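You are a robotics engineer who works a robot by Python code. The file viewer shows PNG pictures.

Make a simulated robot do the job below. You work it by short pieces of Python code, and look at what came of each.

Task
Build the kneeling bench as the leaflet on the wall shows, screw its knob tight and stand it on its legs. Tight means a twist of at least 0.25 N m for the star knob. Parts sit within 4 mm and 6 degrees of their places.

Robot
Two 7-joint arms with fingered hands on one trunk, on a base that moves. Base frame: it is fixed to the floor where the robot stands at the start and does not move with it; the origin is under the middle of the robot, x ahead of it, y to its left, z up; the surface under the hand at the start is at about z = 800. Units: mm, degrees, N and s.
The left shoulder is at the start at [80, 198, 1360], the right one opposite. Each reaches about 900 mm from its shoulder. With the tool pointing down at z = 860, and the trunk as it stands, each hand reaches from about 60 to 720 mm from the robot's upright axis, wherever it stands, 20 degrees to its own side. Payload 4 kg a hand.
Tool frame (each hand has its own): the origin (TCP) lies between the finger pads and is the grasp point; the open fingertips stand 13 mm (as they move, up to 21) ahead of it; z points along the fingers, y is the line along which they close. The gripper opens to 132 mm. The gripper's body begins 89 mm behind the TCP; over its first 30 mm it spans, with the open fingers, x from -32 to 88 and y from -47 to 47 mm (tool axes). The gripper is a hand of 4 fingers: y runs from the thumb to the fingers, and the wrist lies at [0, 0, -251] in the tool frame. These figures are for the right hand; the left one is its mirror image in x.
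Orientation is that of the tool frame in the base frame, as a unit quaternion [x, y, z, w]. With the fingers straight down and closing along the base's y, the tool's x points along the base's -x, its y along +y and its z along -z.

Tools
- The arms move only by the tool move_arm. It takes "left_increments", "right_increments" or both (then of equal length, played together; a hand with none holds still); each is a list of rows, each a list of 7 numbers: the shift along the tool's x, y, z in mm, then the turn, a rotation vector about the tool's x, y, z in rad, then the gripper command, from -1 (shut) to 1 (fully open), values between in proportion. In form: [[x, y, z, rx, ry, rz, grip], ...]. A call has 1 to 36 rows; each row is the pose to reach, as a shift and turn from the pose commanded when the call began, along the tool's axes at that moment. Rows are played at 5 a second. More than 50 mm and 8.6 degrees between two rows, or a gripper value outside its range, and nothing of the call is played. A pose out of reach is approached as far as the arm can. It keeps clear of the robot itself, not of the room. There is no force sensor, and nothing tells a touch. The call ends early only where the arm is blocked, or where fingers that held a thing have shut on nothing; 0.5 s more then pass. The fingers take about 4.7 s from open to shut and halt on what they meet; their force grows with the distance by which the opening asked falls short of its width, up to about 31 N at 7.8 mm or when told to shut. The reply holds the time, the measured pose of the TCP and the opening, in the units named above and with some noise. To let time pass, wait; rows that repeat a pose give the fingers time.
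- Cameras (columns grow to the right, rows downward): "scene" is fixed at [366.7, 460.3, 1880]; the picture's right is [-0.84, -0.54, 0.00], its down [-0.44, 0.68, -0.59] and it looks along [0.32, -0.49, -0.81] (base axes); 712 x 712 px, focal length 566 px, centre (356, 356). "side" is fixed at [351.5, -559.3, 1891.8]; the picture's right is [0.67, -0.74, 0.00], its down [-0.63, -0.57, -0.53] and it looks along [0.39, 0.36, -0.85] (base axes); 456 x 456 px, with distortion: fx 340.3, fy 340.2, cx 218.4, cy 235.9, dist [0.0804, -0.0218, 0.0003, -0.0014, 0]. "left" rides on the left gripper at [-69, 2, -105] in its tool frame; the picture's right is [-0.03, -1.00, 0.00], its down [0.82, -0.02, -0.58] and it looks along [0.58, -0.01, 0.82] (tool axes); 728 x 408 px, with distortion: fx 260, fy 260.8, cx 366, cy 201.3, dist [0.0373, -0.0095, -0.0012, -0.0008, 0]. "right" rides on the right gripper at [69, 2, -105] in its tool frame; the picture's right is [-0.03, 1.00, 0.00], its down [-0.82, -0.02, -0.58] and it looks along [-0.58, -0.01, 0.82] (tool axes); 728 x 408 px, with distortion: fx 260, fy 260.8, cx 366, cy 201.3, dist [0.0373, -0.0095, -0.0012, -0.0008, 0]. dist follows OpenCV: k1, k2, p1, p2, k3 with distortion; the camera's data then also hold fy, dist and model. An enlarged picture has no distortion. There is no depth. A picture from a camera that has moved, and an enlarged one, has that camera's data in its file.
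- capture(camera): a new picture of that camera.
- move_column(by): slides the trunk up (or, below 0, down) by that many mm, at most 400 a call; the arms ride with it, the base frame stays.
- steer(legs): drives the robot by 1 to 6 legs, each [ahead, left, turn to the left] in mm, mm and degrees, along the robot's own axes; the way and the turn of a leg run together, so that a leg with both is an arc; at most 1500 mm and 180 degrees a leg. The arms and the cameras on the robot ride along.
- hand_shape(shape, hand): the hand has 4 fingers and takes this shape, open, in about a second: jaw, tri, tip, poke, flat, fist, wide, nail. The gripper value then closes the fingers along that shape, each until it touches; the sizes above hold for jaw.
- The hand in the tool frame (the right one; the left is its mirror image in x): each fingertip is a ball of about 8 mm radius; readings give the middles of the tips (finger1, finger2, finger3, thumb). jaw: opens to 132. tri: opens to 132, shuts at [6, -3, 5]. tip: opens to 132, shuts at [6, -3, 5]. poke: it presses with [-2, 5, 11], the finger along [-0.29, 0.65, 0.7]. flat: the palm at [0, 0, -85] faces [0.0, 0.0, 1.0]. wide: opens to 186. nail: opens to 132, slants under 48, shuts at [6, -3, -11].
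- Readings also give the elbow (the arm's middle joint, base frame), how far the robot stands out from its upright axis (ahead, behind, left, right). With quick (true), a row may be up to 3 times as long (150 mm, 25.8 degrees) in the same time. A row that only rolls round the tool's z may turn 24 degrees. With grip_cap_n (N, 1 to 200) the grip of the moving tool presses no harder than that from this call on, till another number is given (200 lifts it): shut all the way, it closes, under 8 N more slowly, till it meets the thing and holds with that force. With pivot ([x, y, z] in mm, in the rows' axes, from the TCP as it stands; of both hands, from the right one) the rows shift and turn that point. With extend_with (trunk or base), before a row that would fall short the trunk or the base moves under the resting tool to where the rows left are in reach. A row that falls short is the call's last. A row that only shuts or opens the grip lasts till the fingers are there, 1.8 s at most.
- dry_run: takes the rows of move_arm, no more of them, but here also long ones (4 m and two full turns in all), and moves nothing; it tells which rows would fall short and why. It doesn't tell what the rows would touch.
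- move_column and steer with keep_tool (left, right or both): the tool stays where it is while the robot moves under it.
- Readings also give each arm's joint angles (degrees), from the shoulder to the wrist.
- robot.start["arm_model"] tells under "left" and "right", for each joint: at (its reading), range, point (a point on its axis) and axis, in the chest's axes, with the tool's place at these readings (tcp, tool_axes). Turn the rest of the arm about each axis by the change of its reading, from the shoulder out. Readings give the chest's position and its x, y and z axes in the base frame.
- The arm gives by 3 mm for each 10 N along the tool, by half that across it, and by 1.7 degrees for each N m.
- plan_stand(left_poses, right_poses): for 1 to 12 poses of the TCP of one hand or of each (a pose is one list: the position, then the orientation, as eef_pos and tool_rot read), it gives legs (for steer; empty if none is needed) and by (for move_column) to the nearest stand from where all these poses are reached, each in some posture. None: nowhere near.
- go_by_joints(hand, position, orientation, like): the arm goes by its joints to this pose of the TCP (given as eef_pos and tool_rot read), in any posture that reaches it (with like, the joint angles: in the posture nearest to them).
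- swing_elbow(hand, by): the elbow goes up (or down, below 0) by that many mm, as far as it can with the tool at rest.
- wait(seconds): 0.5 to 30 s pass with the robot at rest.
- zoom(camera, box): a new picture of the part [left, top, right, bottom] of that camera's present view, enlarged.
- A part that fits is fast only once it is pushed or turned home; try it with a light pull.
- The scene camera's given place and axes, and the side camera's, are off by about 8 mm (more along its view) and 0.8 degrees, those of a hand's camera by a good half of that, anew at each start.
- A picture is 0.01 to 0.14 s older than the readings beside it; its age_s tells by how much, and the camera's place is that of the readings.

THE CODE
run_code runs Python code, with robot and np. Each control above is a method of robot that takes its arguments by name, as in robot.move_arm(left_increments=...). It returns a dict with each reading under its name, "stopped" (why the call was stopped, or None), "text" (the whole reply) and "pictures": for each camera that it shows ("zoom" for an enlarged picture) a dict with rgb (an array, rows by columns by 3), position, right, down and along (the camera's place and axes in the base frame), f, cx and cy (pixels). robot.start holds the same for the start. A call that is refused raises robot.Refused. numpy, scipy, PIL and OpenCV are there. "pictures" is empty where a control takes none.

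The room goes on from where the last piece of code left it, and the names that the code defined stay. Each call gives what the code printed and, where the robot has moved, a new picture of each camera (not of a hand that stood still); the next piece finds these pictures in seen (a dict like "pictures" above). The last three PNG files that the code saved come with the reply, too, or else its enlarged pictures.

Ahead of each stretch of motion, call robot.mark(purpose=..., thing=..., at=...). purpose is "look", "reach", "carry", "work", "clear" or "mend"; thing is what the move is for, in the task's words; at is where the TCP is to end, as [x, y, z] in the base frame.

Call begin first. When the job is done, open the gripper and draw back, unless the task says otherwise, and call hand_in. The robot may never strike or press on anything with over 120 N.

Request:
begin()

```text
The code runs in /workdir/runs/start0.
clock: 0.0
left_eef_pos: [355.1, 157.3, 1009.8]
left_tool_rot: [0.0, 1.0, -0.001, 0.0]
left_gripper_width: 132.1
left_shape: jaw
left_fingertips: [[-18.9, 74.2, 5.0], [17.9, 73.2, 4.6], [18.0, -73.8, 4.8], [-17.4, -74.2, 5.2]]
left_joint angles: [-8.2, -58.3, 95.1, 79.2, 112.7, 156.5, -149.1]
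left_elbow: [65.5, 198.4, 1156.0]
right_eef_pos: [368.4, -121.6, 1008.4]
right_tool_rot: [0.0, 1.0, 0.0, 0.0]
right_gripper_width: 131.7
right_shape: jaw
right_fingertips: [[18.1, 74.1, 4.5], [-18.0, 74.4, 5.2], [-17.6, -74.0, 6.3], [18.2, -73.9, 4.8]]
right_joint angles: [-14.8, -49.1, 90.8, 76.3, 105.8, 163.9, 30.6]
right_elbow: [93.3, -195.8, 1149.1]
trunk travel left (down, up): [-769.0, 71.0]
robot x, y, heading: [2.8, -2.0, 0.0]
stands out: [450.0, 275.0, 277.0, 296.0]
chest position: [0.0, 0.9, 1359.5]
chest axes: [[1.0, 0.0, -0.0009], [0.0, 1.0, -0.0001], [0.0009, 0.0001, 1.0]]
at 0 s; pictures: scene, right, left, side
```

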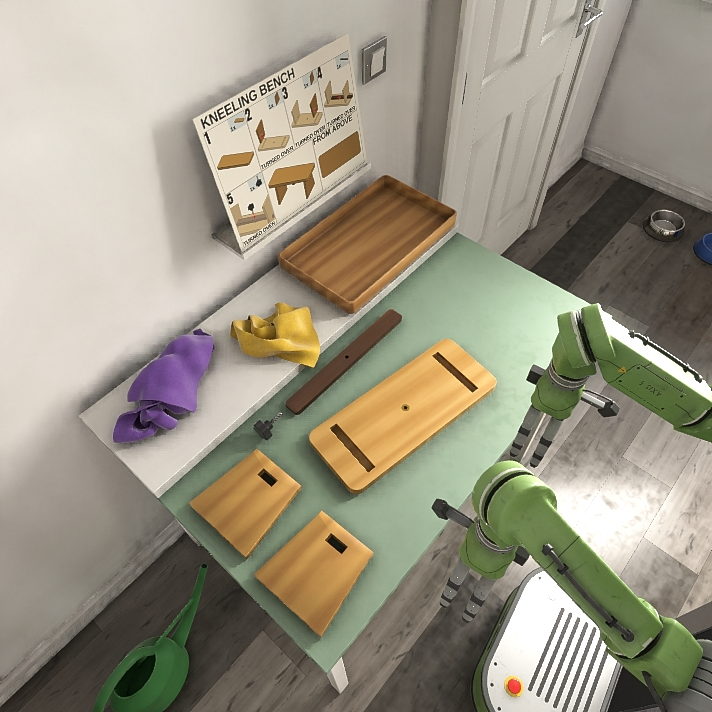

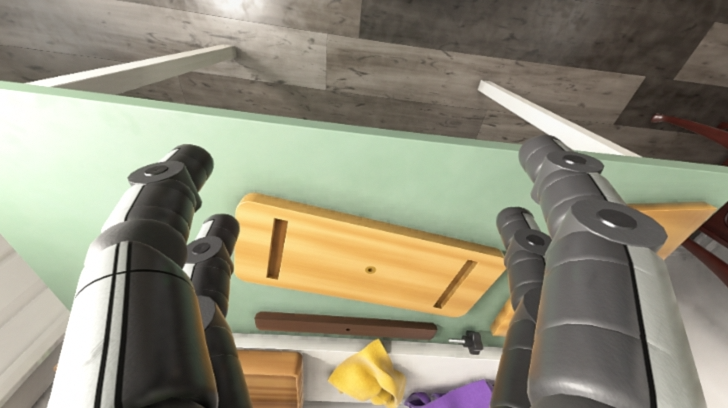

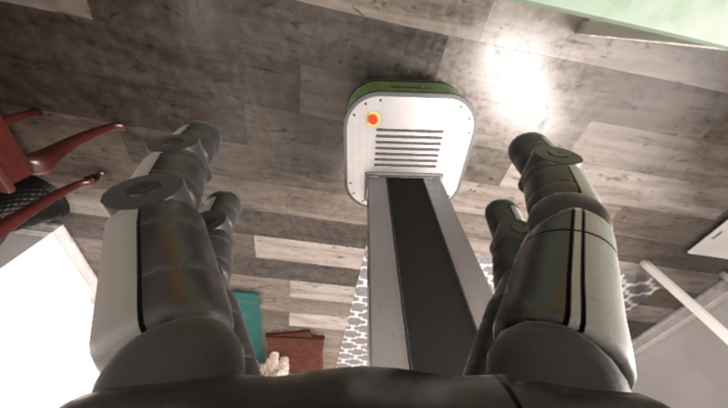

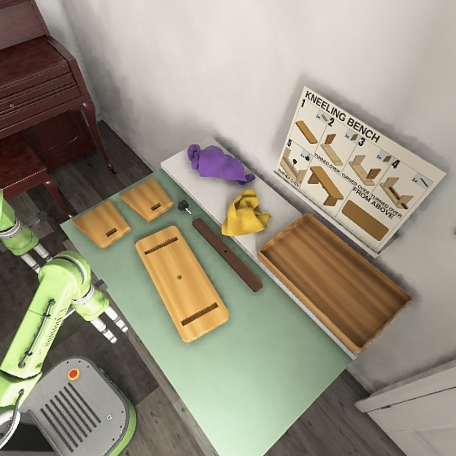

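```python
from PIL import Image
import cv2
def save(p,name,scale=1):
    im=Image.fromarray(np.asarray(p['rgb']).astype(np.uint8))
    if scale!=1: im=im.resize((int(im.width*scale),int(im.height*scale)),Image.LANCZOS)
    im.save(name)
r=robot.zoom(camera='scene',box=[180,25,400,260]); print(r['text']); z=r['pictures']['zoom']; print({k:v for k,v in z.items() if k!='rgb'}, z['rgb'].shape); save(z,'a.png')
r=robot.zoom(camera='side',box=[270,80,450,260]); z=r['pictures']['zoom']; save(z,'b.png')
print(robot.start.keys()); print(robot.start['arm_model'])
```

```text
3.03 times; it has an f, cx and cy of its own
{'position': array([ 366.7,  460.3, 1880. ]), 'right': array([-0.8395, -0.5434,  0.    ]), 'down': array([-0.4403,  0.6802, -0.5861]), 'along': array([ 0.3185, -0.492 , -0.8102]), 'f': 1715.6, 'cx': 556.0, 'cy': 1002.9, 'age_s': 0.021} (712, 712, 3)
dict_keys(['stopped', 'text', 'clock', 'left_eef_pos', 'left_tool_rot', 'left_gripper_width', 'left_shape', 'left_fingertips', 'left_joint angles', 'left_elbow', 'right_eef_pos', 'right_tool_rot', 'right_gripper_width', 'right_shape', 'right_fingertips', 'right_joint angles', 'right_elbow', 'trunk travel left (down, up)', 'robot x, y, heading', 'stands out', 'chest position', 'chest axes', 'pictures', 'arm_model'])
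{'left': {'at': [-8.18, -58.31, 95.11, 79.22, 112.69, 156.46, -149.14], 'range': [[-107.0, 107.0], [-66.0, 124.0], [-26.0, 95.0], [2.0, 147.0], [-164.0, 164.0], [-164.0, 164.0], [-172.0, 172.0]], 'point': [[78.8, 197.4, 100.3], [78.8, 197.5, 0.2], [-62.5, 217.8, -88.1], [65.7, 199.4, -200.9], [168.2, 184.6, -190.4], [352.7, 158.1, -99.2], [352.8, 158.0, -169.2]], 'axis': [[-0.0009, -0.0001, 1.0], [-0.1422, -0.9898, -0.0002], [-0.1422, -0.9898, -0.0002], [-0.1422, -0.9898, -0.0002], [-0.8891, 0.1278, -0.4395], [-0.7448, 0.4443, 0.4979], [-0.0023, 0.0012, 1.0]], 'slides': [False, False, False, False, False, False, False], 'tcp': [353.2, 157.8, -350.5], 'tool_axes': [[-1.0, -0.0007, -0.0023], [-0.0007, 1.0, -0.0012], [0.0023, -0.0012, -1.0]]}, 'right': {'at': [-14.8, -49.08, 90.83, 76.32, 105.83, 163.86, 30.63], 'range': [[-107.0, 107.0], [-66.0, 124.0], [-26.0, 95.0], [2.0, 147.0], [-164.0, 164.0], [-164.0, 164.0], [-172.0, 172.0]], 'point': [[78.8, -197.6, 100.2], [78.8, -197.6, 0.2], [-43.8, -230.0, -109.9], [90.4, -194.6, -211.1], [190.1, -168.3, -196.9], [367.0, -121.5, -99.1], [367.1, -121.5, -169.1]], 'axis': [[0.0009, 0.0001, -1.0], [0.2554, -0.9668, 0.0002], [0.2554, -0.9668, 0.0002], [0.2554, -0.9668, 0.0002], [0.8528, 0.2253, 0.4712], [0.7457, 0.4412, -0.4992], [0.0012, 0.0002, -1.0]], 'slides': [False, False, False, False, False, False, False], 'tcp': [367.3, -121.4, -350.5], 'tool_axes': [[-1.0, 0.0002, -0.0012], [0.0002, 1.0, 0.0002], [0.0012, 0.0002, -1.0]]}}
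at 0 s; pictures: a.png, b.png
```

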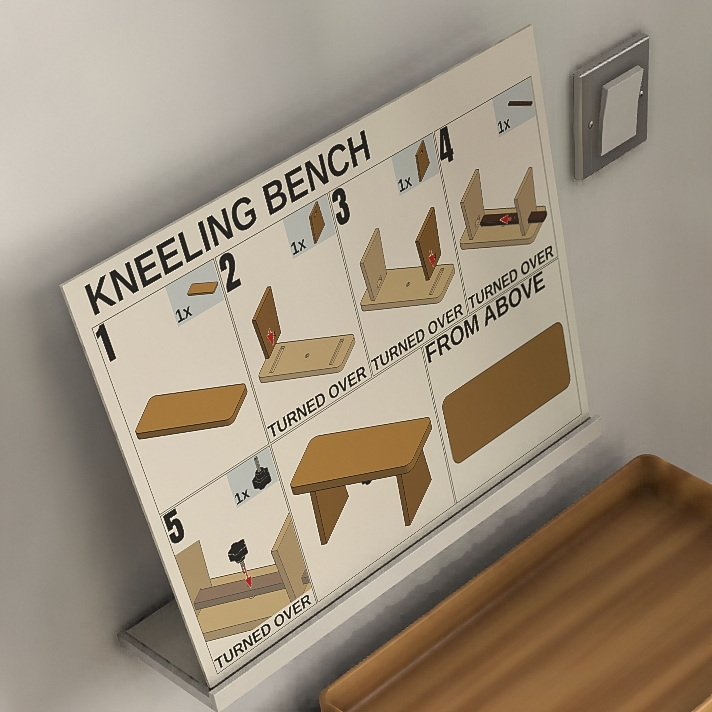

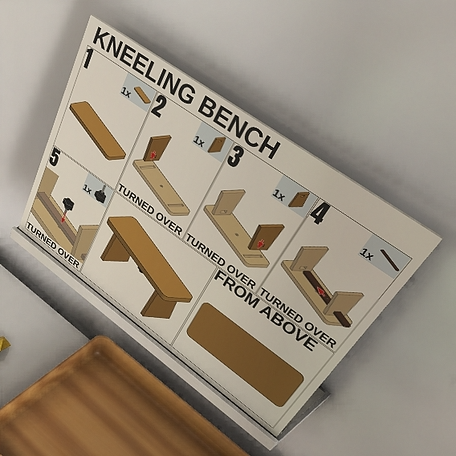

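```python
def Z(cam,box,name=None,scale=1):
    z=robot.zoom(camera=cam,box=list(box))['pictures']['zoom']
    if name: save(z,name,scale)
    return z
Z('scene',[240,85,330,175],'a.png',1.4);Z('scene',[285,50,375,140],'b.png',1.4);Z('scene',[220,150,330,260],'c.png',1.4)
```

```text
at 0 s; pictures: a.png, b.png, c.png
```

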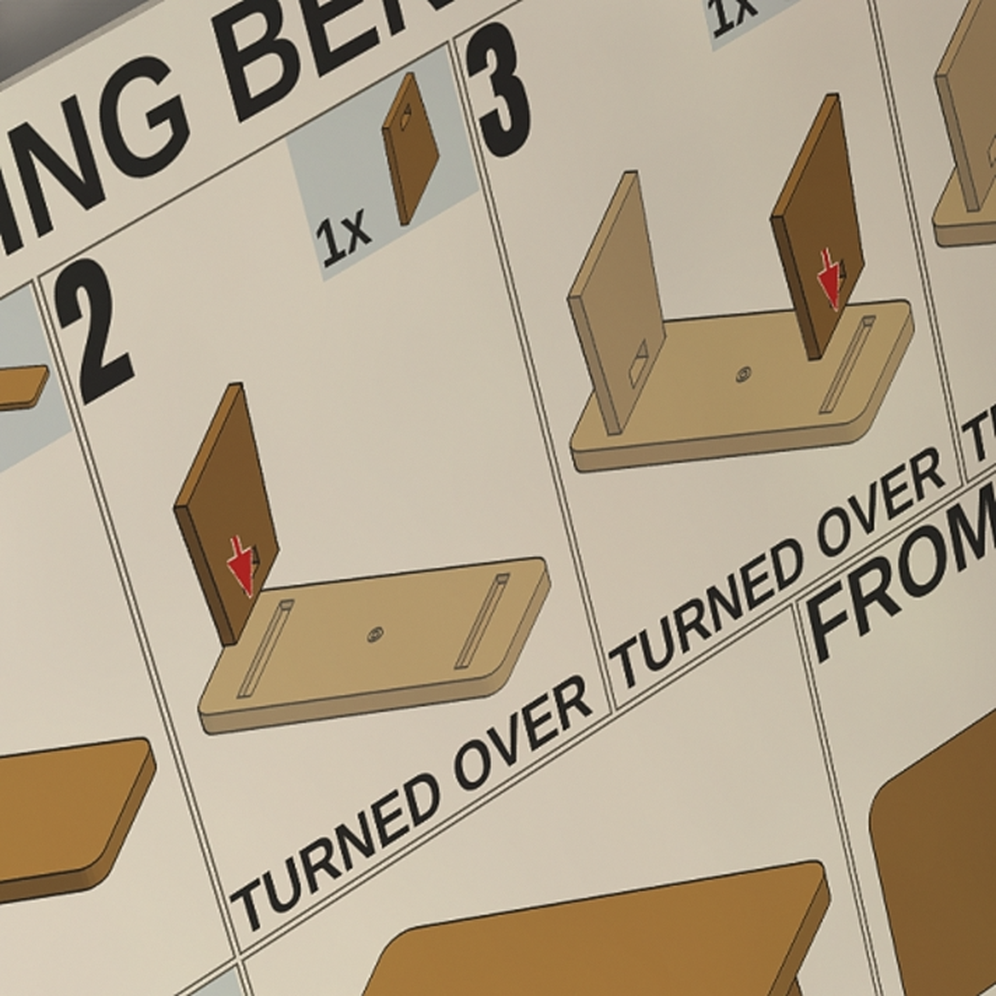

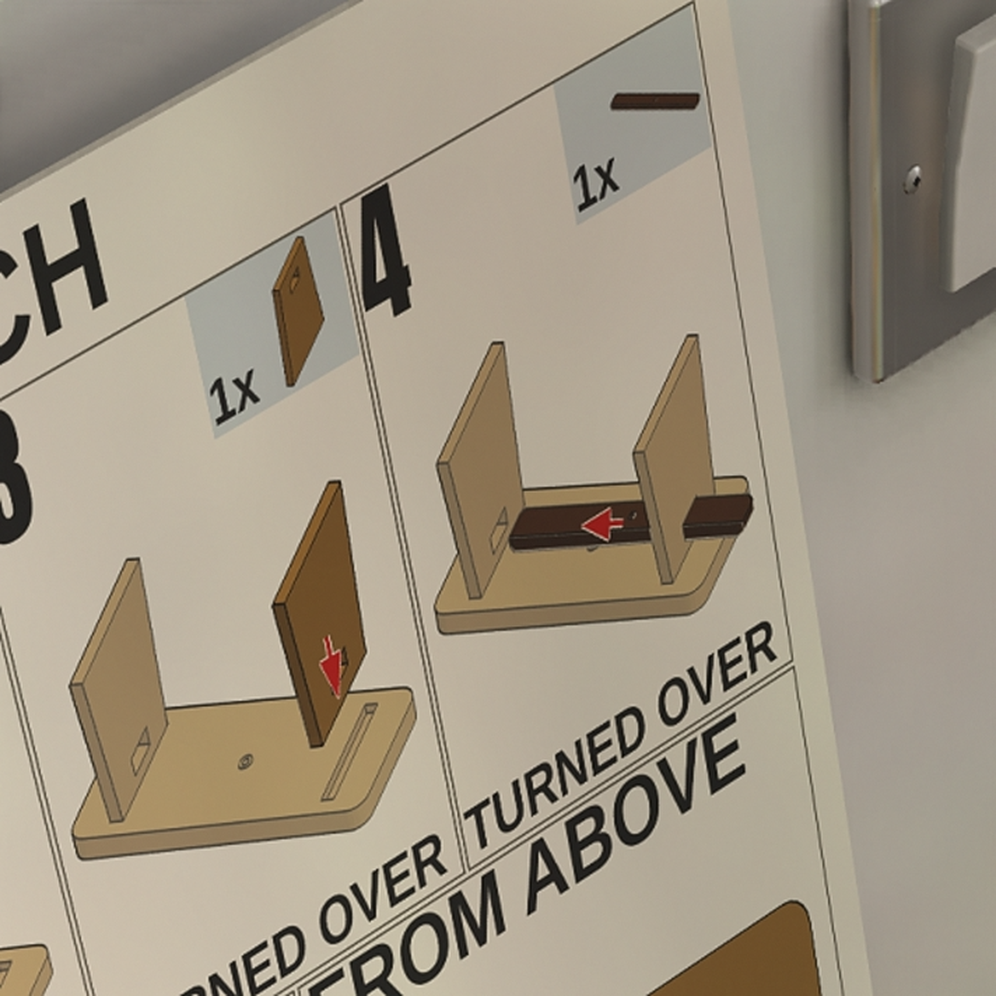

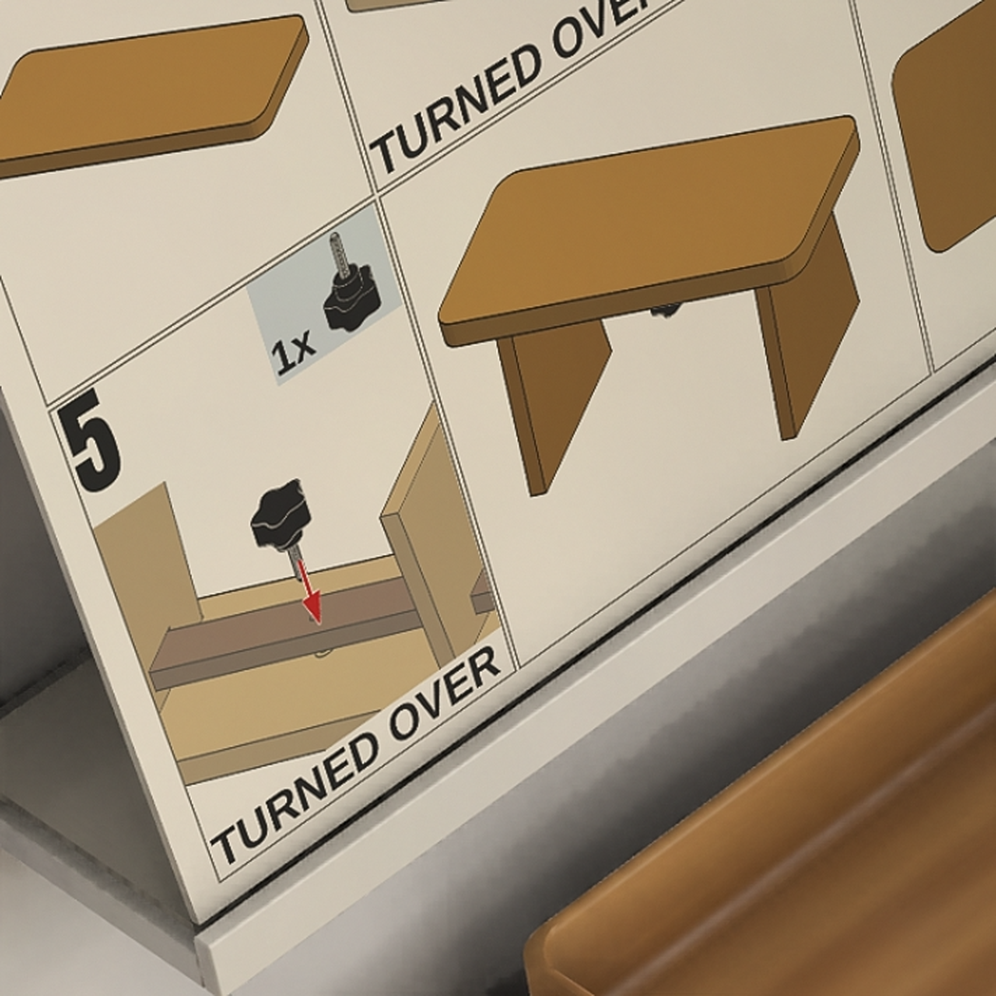

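```python
zs1=Z('scene',[180,435,390,645],'a.png',1.4);zs2=Z('scene',[295,310,505,520],'b.png',1.4);zs3=Z('scene',[245,290,415,460],'c.png',1.4)
```

```text
at 0 s; pictures: a.png, b.png, c.png
```

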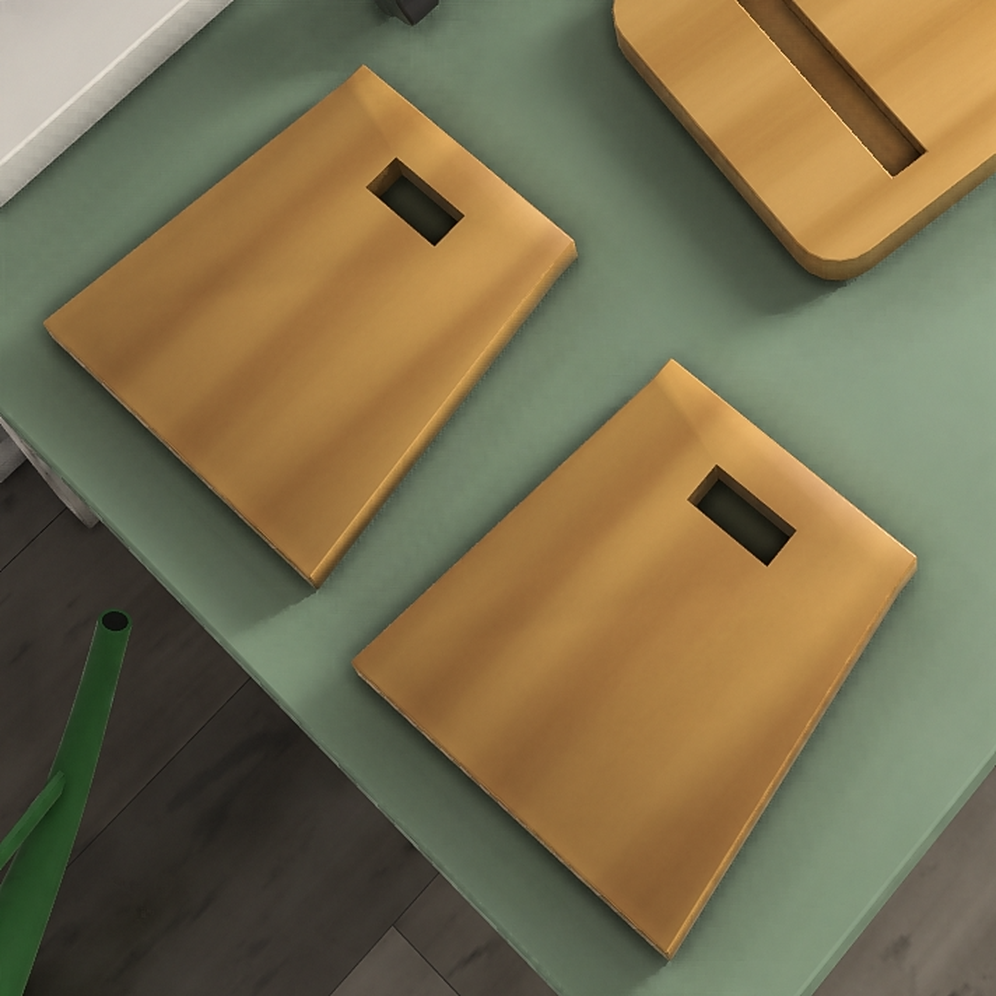

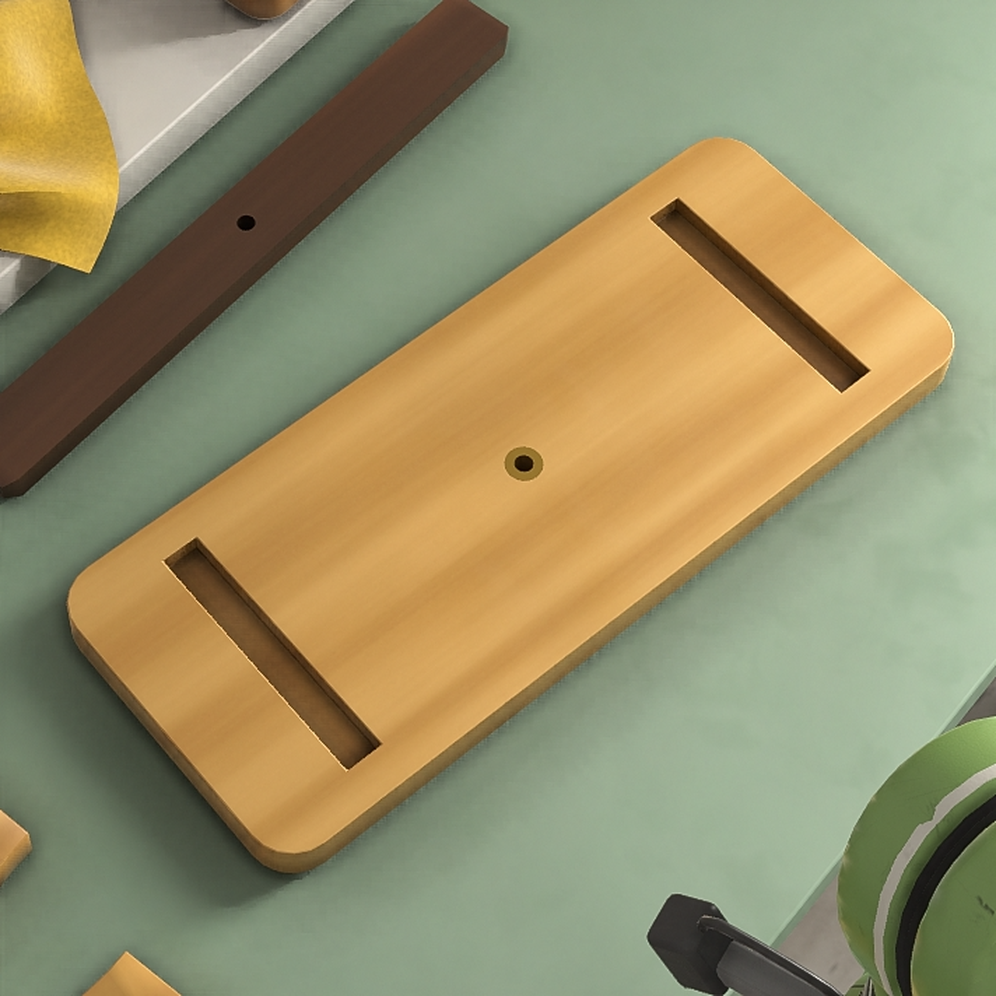

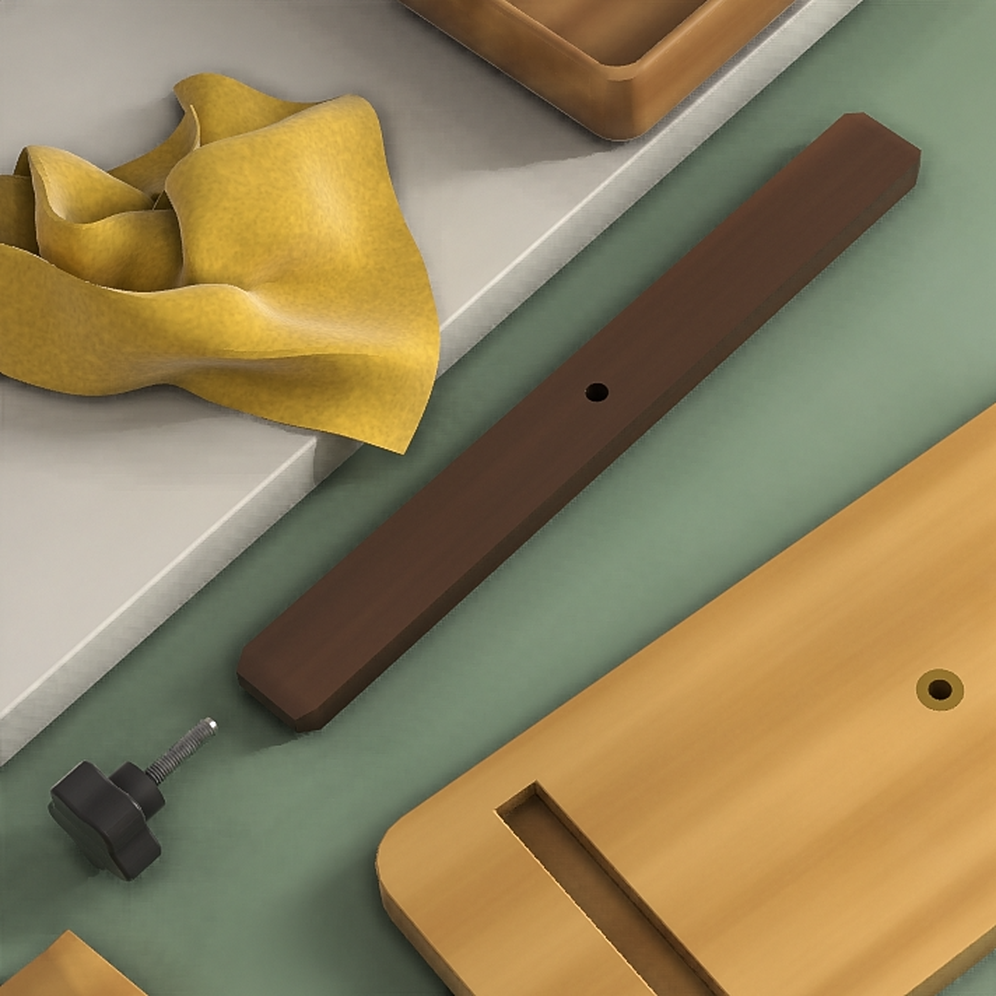

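```python
zd1=Z('side',[70,160,180,270],'a.png',2.2);zd2=Z('side',[120,220,245,345],'b.png',2.2);zd3=Z('side',[170,195,270,295],'c.png',2.2)
for z in (zd1,zs1):print({k:v for k,v in z.items() if k!='rgb'}, z['rgb'].shape)
```

```text
{'position': array([ 351.5, -559.3, 1891.8]), 'right': array([ 0.6715, -0.741 ,  0.    ]), 'down': array([-0.6271, -0.5682, -0.5328]), 'along': array([ 0.3948,  0.3578, -0.8462]), 'f': 1416.2, 'cx': 611.2, 'cy': 314.3, 'age_s': 0.034} (456, 456, 3)
{'position': array([ 366.7,  460.3, 1880. ]), 'right': array([-0.8395, -0.5434,  0.    ]), 'down': array([-0.4403,  0.6802, -0.5861]), 'along': array([ 0.3185, -0.492 , -0.8102]), 'f': 1919.9, 'cx': 596.7, 'cy': -267.8, 'age_s': 0.021} (712, 712, 3)
at 0 s; pictures: a.png, b.png, c.png
```

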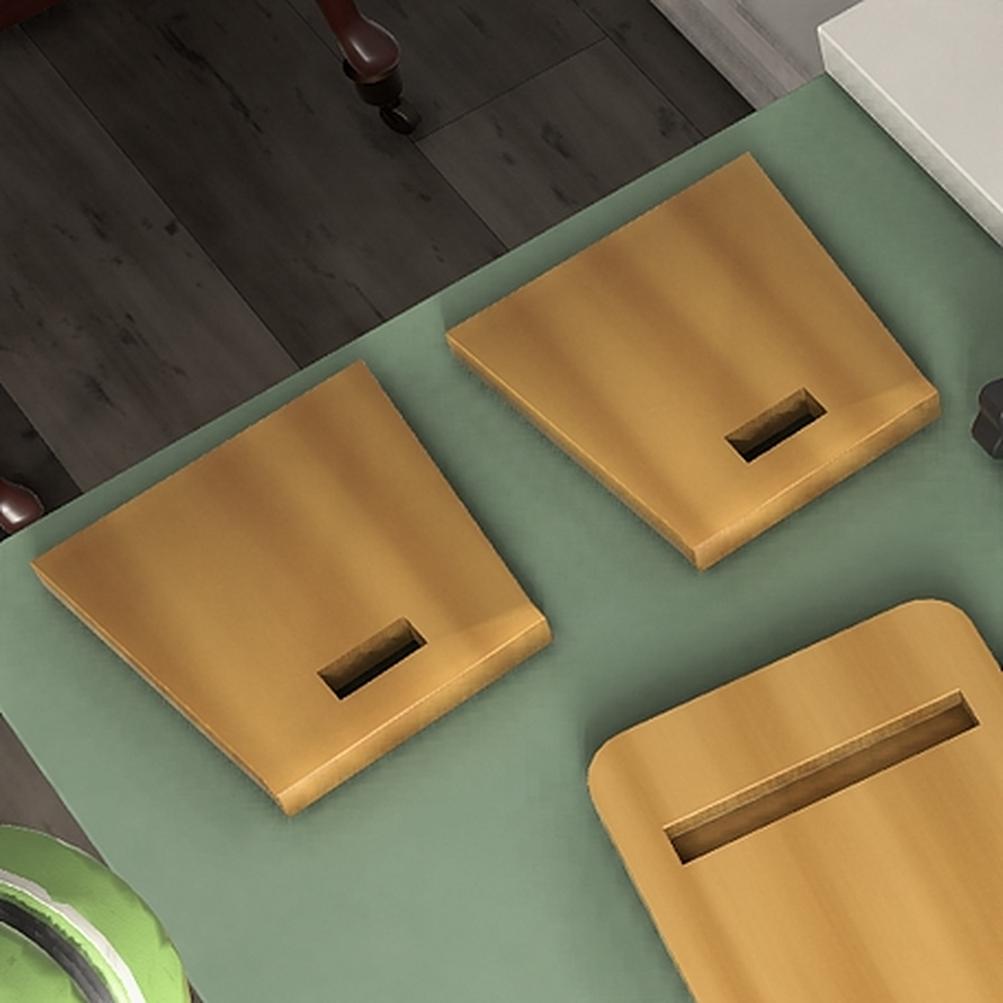

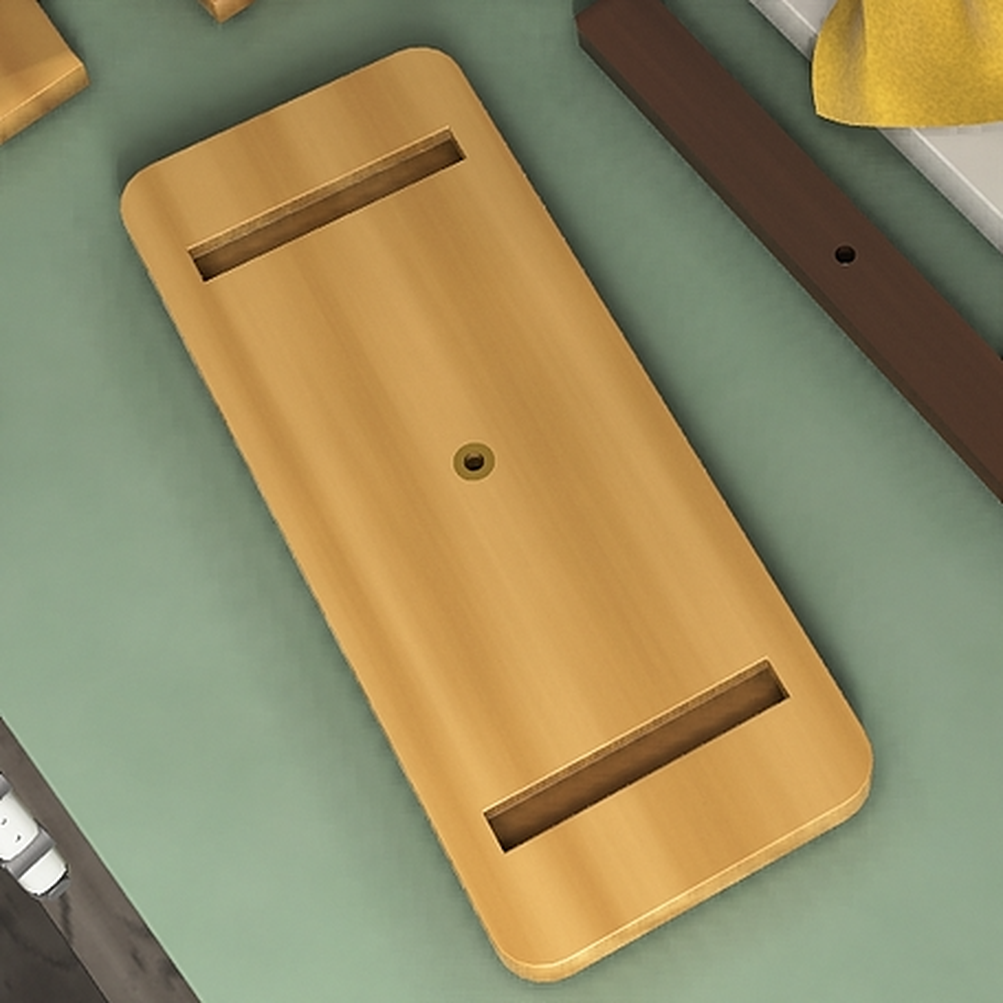

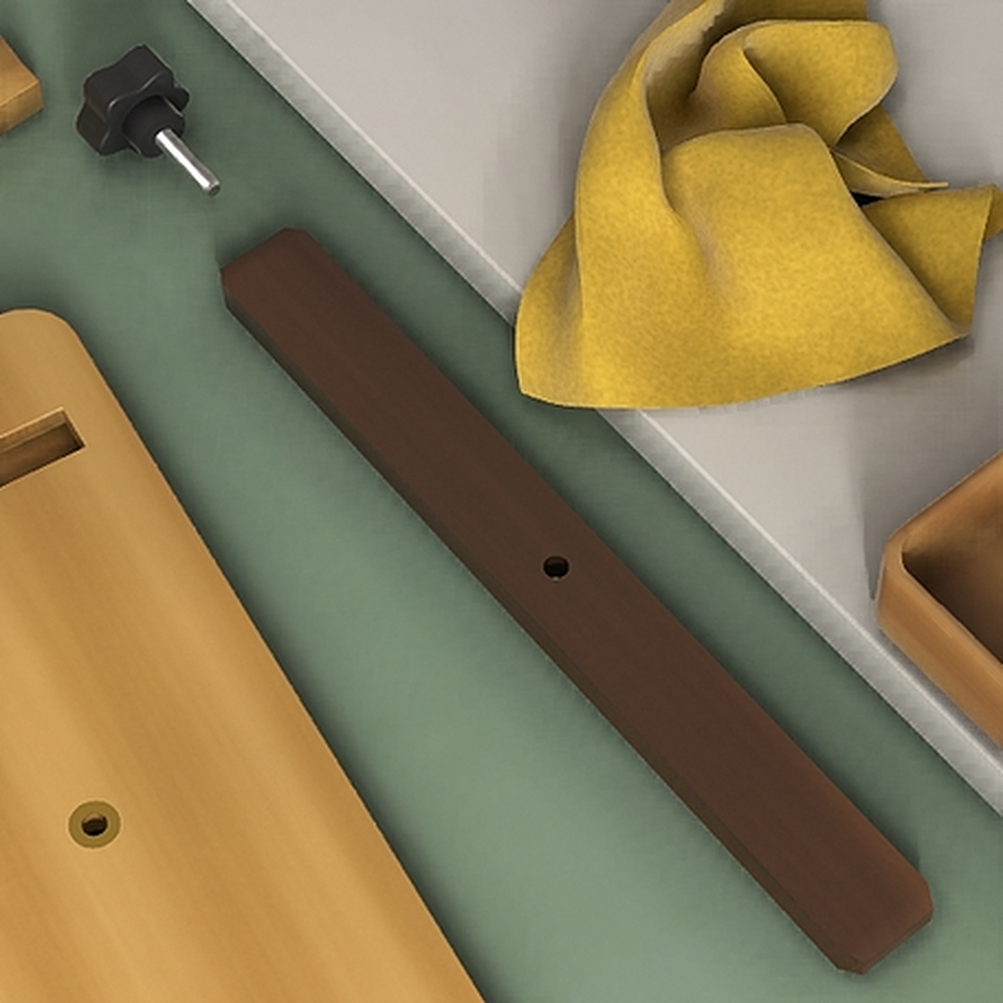

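```python
zr1=Z('right',[220,180,400,340],'a.png',1.6);zr2=Z('right',[350,210,530,370],'b.png',1.6);
for z in (zr1,zr2):print({k:v for k,v in z.items() if k!='rgb'}, z['rgb'].shape)
print({k:v for k,v in robot.start['pictures']['right'].items() if k!='rgb'})
```

```text
{'position': array([ 298.7, -118.9, 1114.5]), 'right': array([2.510e-02, 9.997e-01, 4.000e-04]), 'down': array([ 0.8162, -0.0208,  0.5774]), 'along': array([ 0.5772, -0.0141, -0.8164]), 'f': 671.0, 'cx': 506.1, 'cy': 54.6, 'age_s': 0.036} (409, 728, 3)
{'position': array([ 298.7, -118.9, 1114.5]), 'right': array([2.510e-02, 9.997e-01, 4.000e-04]), 'down': array([ 0.8162, -0.0208,  0.5774]), 'along': array([ 0.5772, -0.0141, -0.8164]), 'f': 674.0, 'cx': 174.5, 'cy': -22.5, 'age_s': 0.036} (409, 728, 3)
{'position': array([ 298.7, -118.9, 1114.5]), 'right': array([2.510e-02, 9.997e-01, 4.000e-04]), 'down': array([ 0.8162, -0.0208,  0.5774]), 'along': array([ 0.5772, -0.0141, -0.8164]), 'f': 260.0, 'cx': 366.0, 'cy': 201.3, 'fy': 260.8, 'dist': array([ 0.0373, -0.0095, -0.0012, -0.0008,  0.    ]), 'model': 'radial', 'age_s': 0.036}
at 0 s; pictures: a.png, b.png
```

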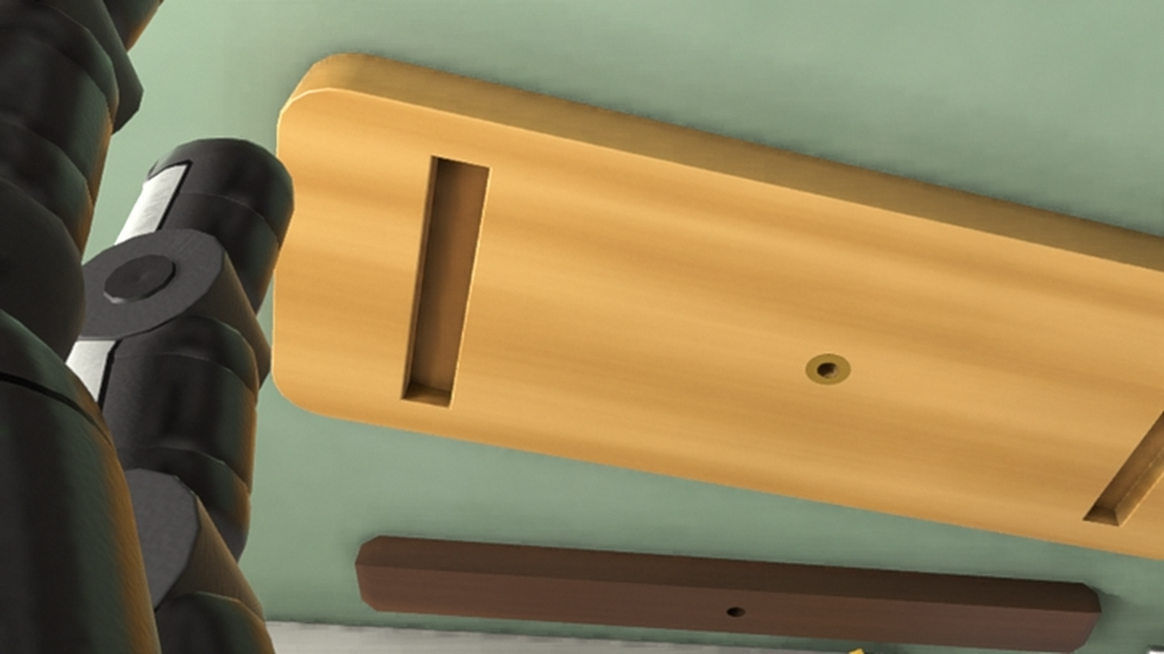

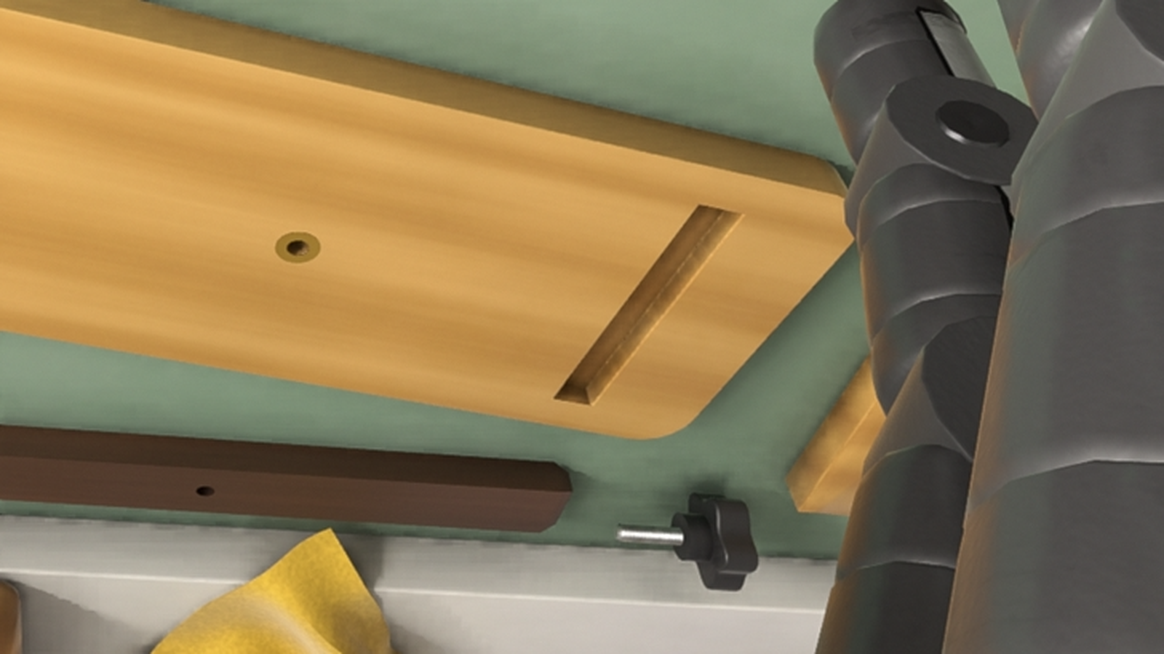

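```python
from scipy.spatial.transform import Rotation as Rot, Slerp
from scipy.optimize import least_squares
np.set_printoptions(precision=2,suppress=True,linewidth=160)
def camR(p): 
    M=np.array([p['right'],p['down'],p['along']]).T
    U,S,Vt=np.linalg.svd(M); return U@Vt
CORR={k:np.zeros(6) for k in ('scene','side','left','right')}
def campose(p,cam,c=None):
    c=CORR[cam] if c is None else c
    R=camR(p); return np.array(p['position'])+R@c[:3], R@Rot.from_rotvec(c[3:]).as_matrix()
def proj(p,cam,X,c=None):
    t,R=campose(p,cam,c); Y=(np.atleast_2d(X)-t)@R
    x=Y[:,0]/Y[:,2]; y=Y[:,1]/Y[:,2]
    if 'dist' in p:
        k1,k2,p1,p2,k3=p['dist']; r2=x*x+y*y; d=1+k1*r2+k2*r2**2+k3*r2**3
        x,y=x*d+2*p1*x*y+p2*(r2+2*x*x), y*d+p1*(r2+2*y*y)+2*p2*x*y
    return np.c_[p['f']*x+p['cx'],p.get('fy',p['f'])*y+p['cy']]
def ray(p,cam,uv,c=None):
    t,R=campose(p,cam,c)
    if 'dist' in p:
        K=np.array([[p['f'],0,p['cx']],[0,p['fy'],p['cy']],[0,0,1]])
        x,y=cv2.undistortPoints(np.array([[uv]],float),K,np.array(p['dist']))[0,0]
    else: x=(uv[0]-p['cx'])/p['f']; y=(uv[1]-p['cy'])/p['f']
    d=R@np.array([x,y,1]); return t,d/np.linalg.norm(d)
def onz(p,cam,uv,z,s=1):
    t,d=ray(p,cam,np.array(uv)/s); return t+d*(z-t[2])/d[2]
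def tri(rays):
    A=np.zeros((3,3));b=np.zeros(3)
    for t,d in rays:
        M=np.eye(3)-np.outer(d,d);A+=M;b+=M@t
    X=np.linalg.solve(A,b); return X,[float(np.linalg.norm(np.cross(X-t,d))) for t,d in rays]
OBS=[]
def add(p,cam,s,d):
    meta={k:v for k,v in p.items() if k!='rgb'}
    for k,uv in d.items(): OBS.append((k,cam,meta,np.array(uv,float)/s))
s1=996/712;s2=1003/456;s3=1164/728
add(zs2,'scene',s1,dict(A=(650,217),B=(679,198),C=(871,371),D=(842,392),E=(163,561),F=(197,538),G=(382,744),H=(347,770),nut=(523.5,463.5),bh=(246,222.5)))
add(zd2,'side',s2,dict(A=(768,658),B=(790,696),C=(505,853),D=(483,813),E=(450,127),F=(467,159),G=(205,282),H=(188,250),nut=(474,461.5),bh=(845,255)))
add(zr1,'right',s3,dict(C=(432,155),D=(490,167),A=(450,407),B=(401,399),nut=(828,369),bh=(736,611.5)))
add(zr2,'right',s3,dict(G=(699,205),H=(745,214),E=(590,405),F=(553,398),ktip=(618,534)))
add(zs1,'scene',s1,dict(f_np=(363,65),f_nm=(574,240),f_wp=(43,323),f_wm=(313,577),fh1=(397,157),fh2=(465,216),fh3=(436,246),fh4=(366,187),n_np=(671,359),n_nm=(917,558),n_wp=(352,663),n_wm=(668,952),nh1=(717,464),nh2=(797,530),nh3=(768,567),nh4=(687,500)))
add(zd1,'side',s2,dict(f_wp=(749,152),f_wm=(446,332),f_np=(938,392),f_nm=(697,551),fh4=(806,388),fh1=(827,412),fh2=(748,463),fh3=(724,437),n_wp=(361,360),n_wm=(32,563),n_np=(545,616),n_nm=(282,797),nh4=(406,617),nh1=(427,643),nh2=(340,700),nh3=(317,674)))
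add(zs3,'scene',s1,dict(ktip=(212,724)))
add(zd3,'side',s2,dict(ktip=(213,189)))
def bundle(OBS,verbose=True):
    names=sorted({o[0] for o in OBS}); cams=['scene','side','left','right']
    X0=np.array([tri([ray(o[2],o[1],o[3]) for o in OBS if o[0]==n])[0] for n in names])
    def res(v):
        C=dict(zip(cams,v[:24].reshape(4,6)));X=dict(zip(names,v[24:].reshape(-1,3)));r=[]
        for n,cam,p,uv in OBS: r+=list((proj(p,cam,X[n],C[cam])[0]-uv)/0.7)
        for cam in cams:
            k=1 if cam in('scene','side') else .55
            r+=list(C[cam]/(k*np.array([4.6,4.6,7,.008,.008,.008])))
        return np.array(r)
    s=least_squares(res,np.r_[np.concatenate([CORR[c] for c in cams]),X0.ravel()],x_scale='jac')
    for i,c in enumerate(cams): CORR[c]=s.x[6*i:6*i+6]
    P=dict(zip(names,s.x[24:].reshape(-1,3)))
    if verbose:
        print('rms',np.sqrt(np.mean(s.fun[:-24]**2))*.7)
        for c in cams: print(c,CORR[c][:3],np.degrees(CORR[c][3:]))
    return P
P=bundle(OBS)
for k,v in P.items(): print(k,v)
```

```text
rms 0.23448976314111036
scene [ 1.05 -2.72 -2.34] [ 0.29 -0.54  0.3 ]
side [-3.19 -0.85 -0.66] [-0.03 -0.14  0.16]
left [-0.  0.  0.] [-0.  0.  0.]
right [-0.24 -0.11  2.48] [ 0.24 -0.06 -0.09]
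A [ 646.71 -271.63  835.33]
B [ 640.36 -289.26  836.  ]
C [ 518.65 -249.43  835.14]
D [ 524.54 -231.57  834.88]
E [739.16   8.46 832.17]
F [732.68  -9.09 832.6 ]
G [610.77  30.96 832.29]
H [616.66  49.21 832.15]
bh [ 811.74 -168.04  829.  ]
f_nm [715.2  142.68 826.67]
f_np [840.07 127.45 827.87]
f_wm [717.85 309.85 828.7 ]
f_wp [877.28 290.19 827.55]
fh1 [799.91 153.99 829.38]
fh2 [759.35 159.42 828.7 ]
fh3 [761.22 176.75 829.36]
fh4 [803.2  171.38 827.6 ]
ktip [844.92  36.23 835.35]
n_nm [525.49 176.27 825.91]
n_np [651.04 163.36 828.64]
n_wm [526.12 343.26 827.5 ]
n_wp [684.84 326.6  827.27]
nh1 [610.68 188.81 829.06]
nh2 [569.7  193.32 829.06]
nh3 [571.51 211.02 827.92]
nh4 [613.1  206.51 827.17]
nut [ 628.99 -120.14  833.96]
at 0 s; pictures: none, as the robot has not moved
```

```python
zk1=Z('scene',[243,400,293,450],'a.png',1.4);zk2=Z('side',[172,193,202,223],'b.png',2.2);zk3=Z('right',[420,315,510,365],'c.png',1.6)
```

```text
at 0 s; pictures: a.png, b.png, c.png
```

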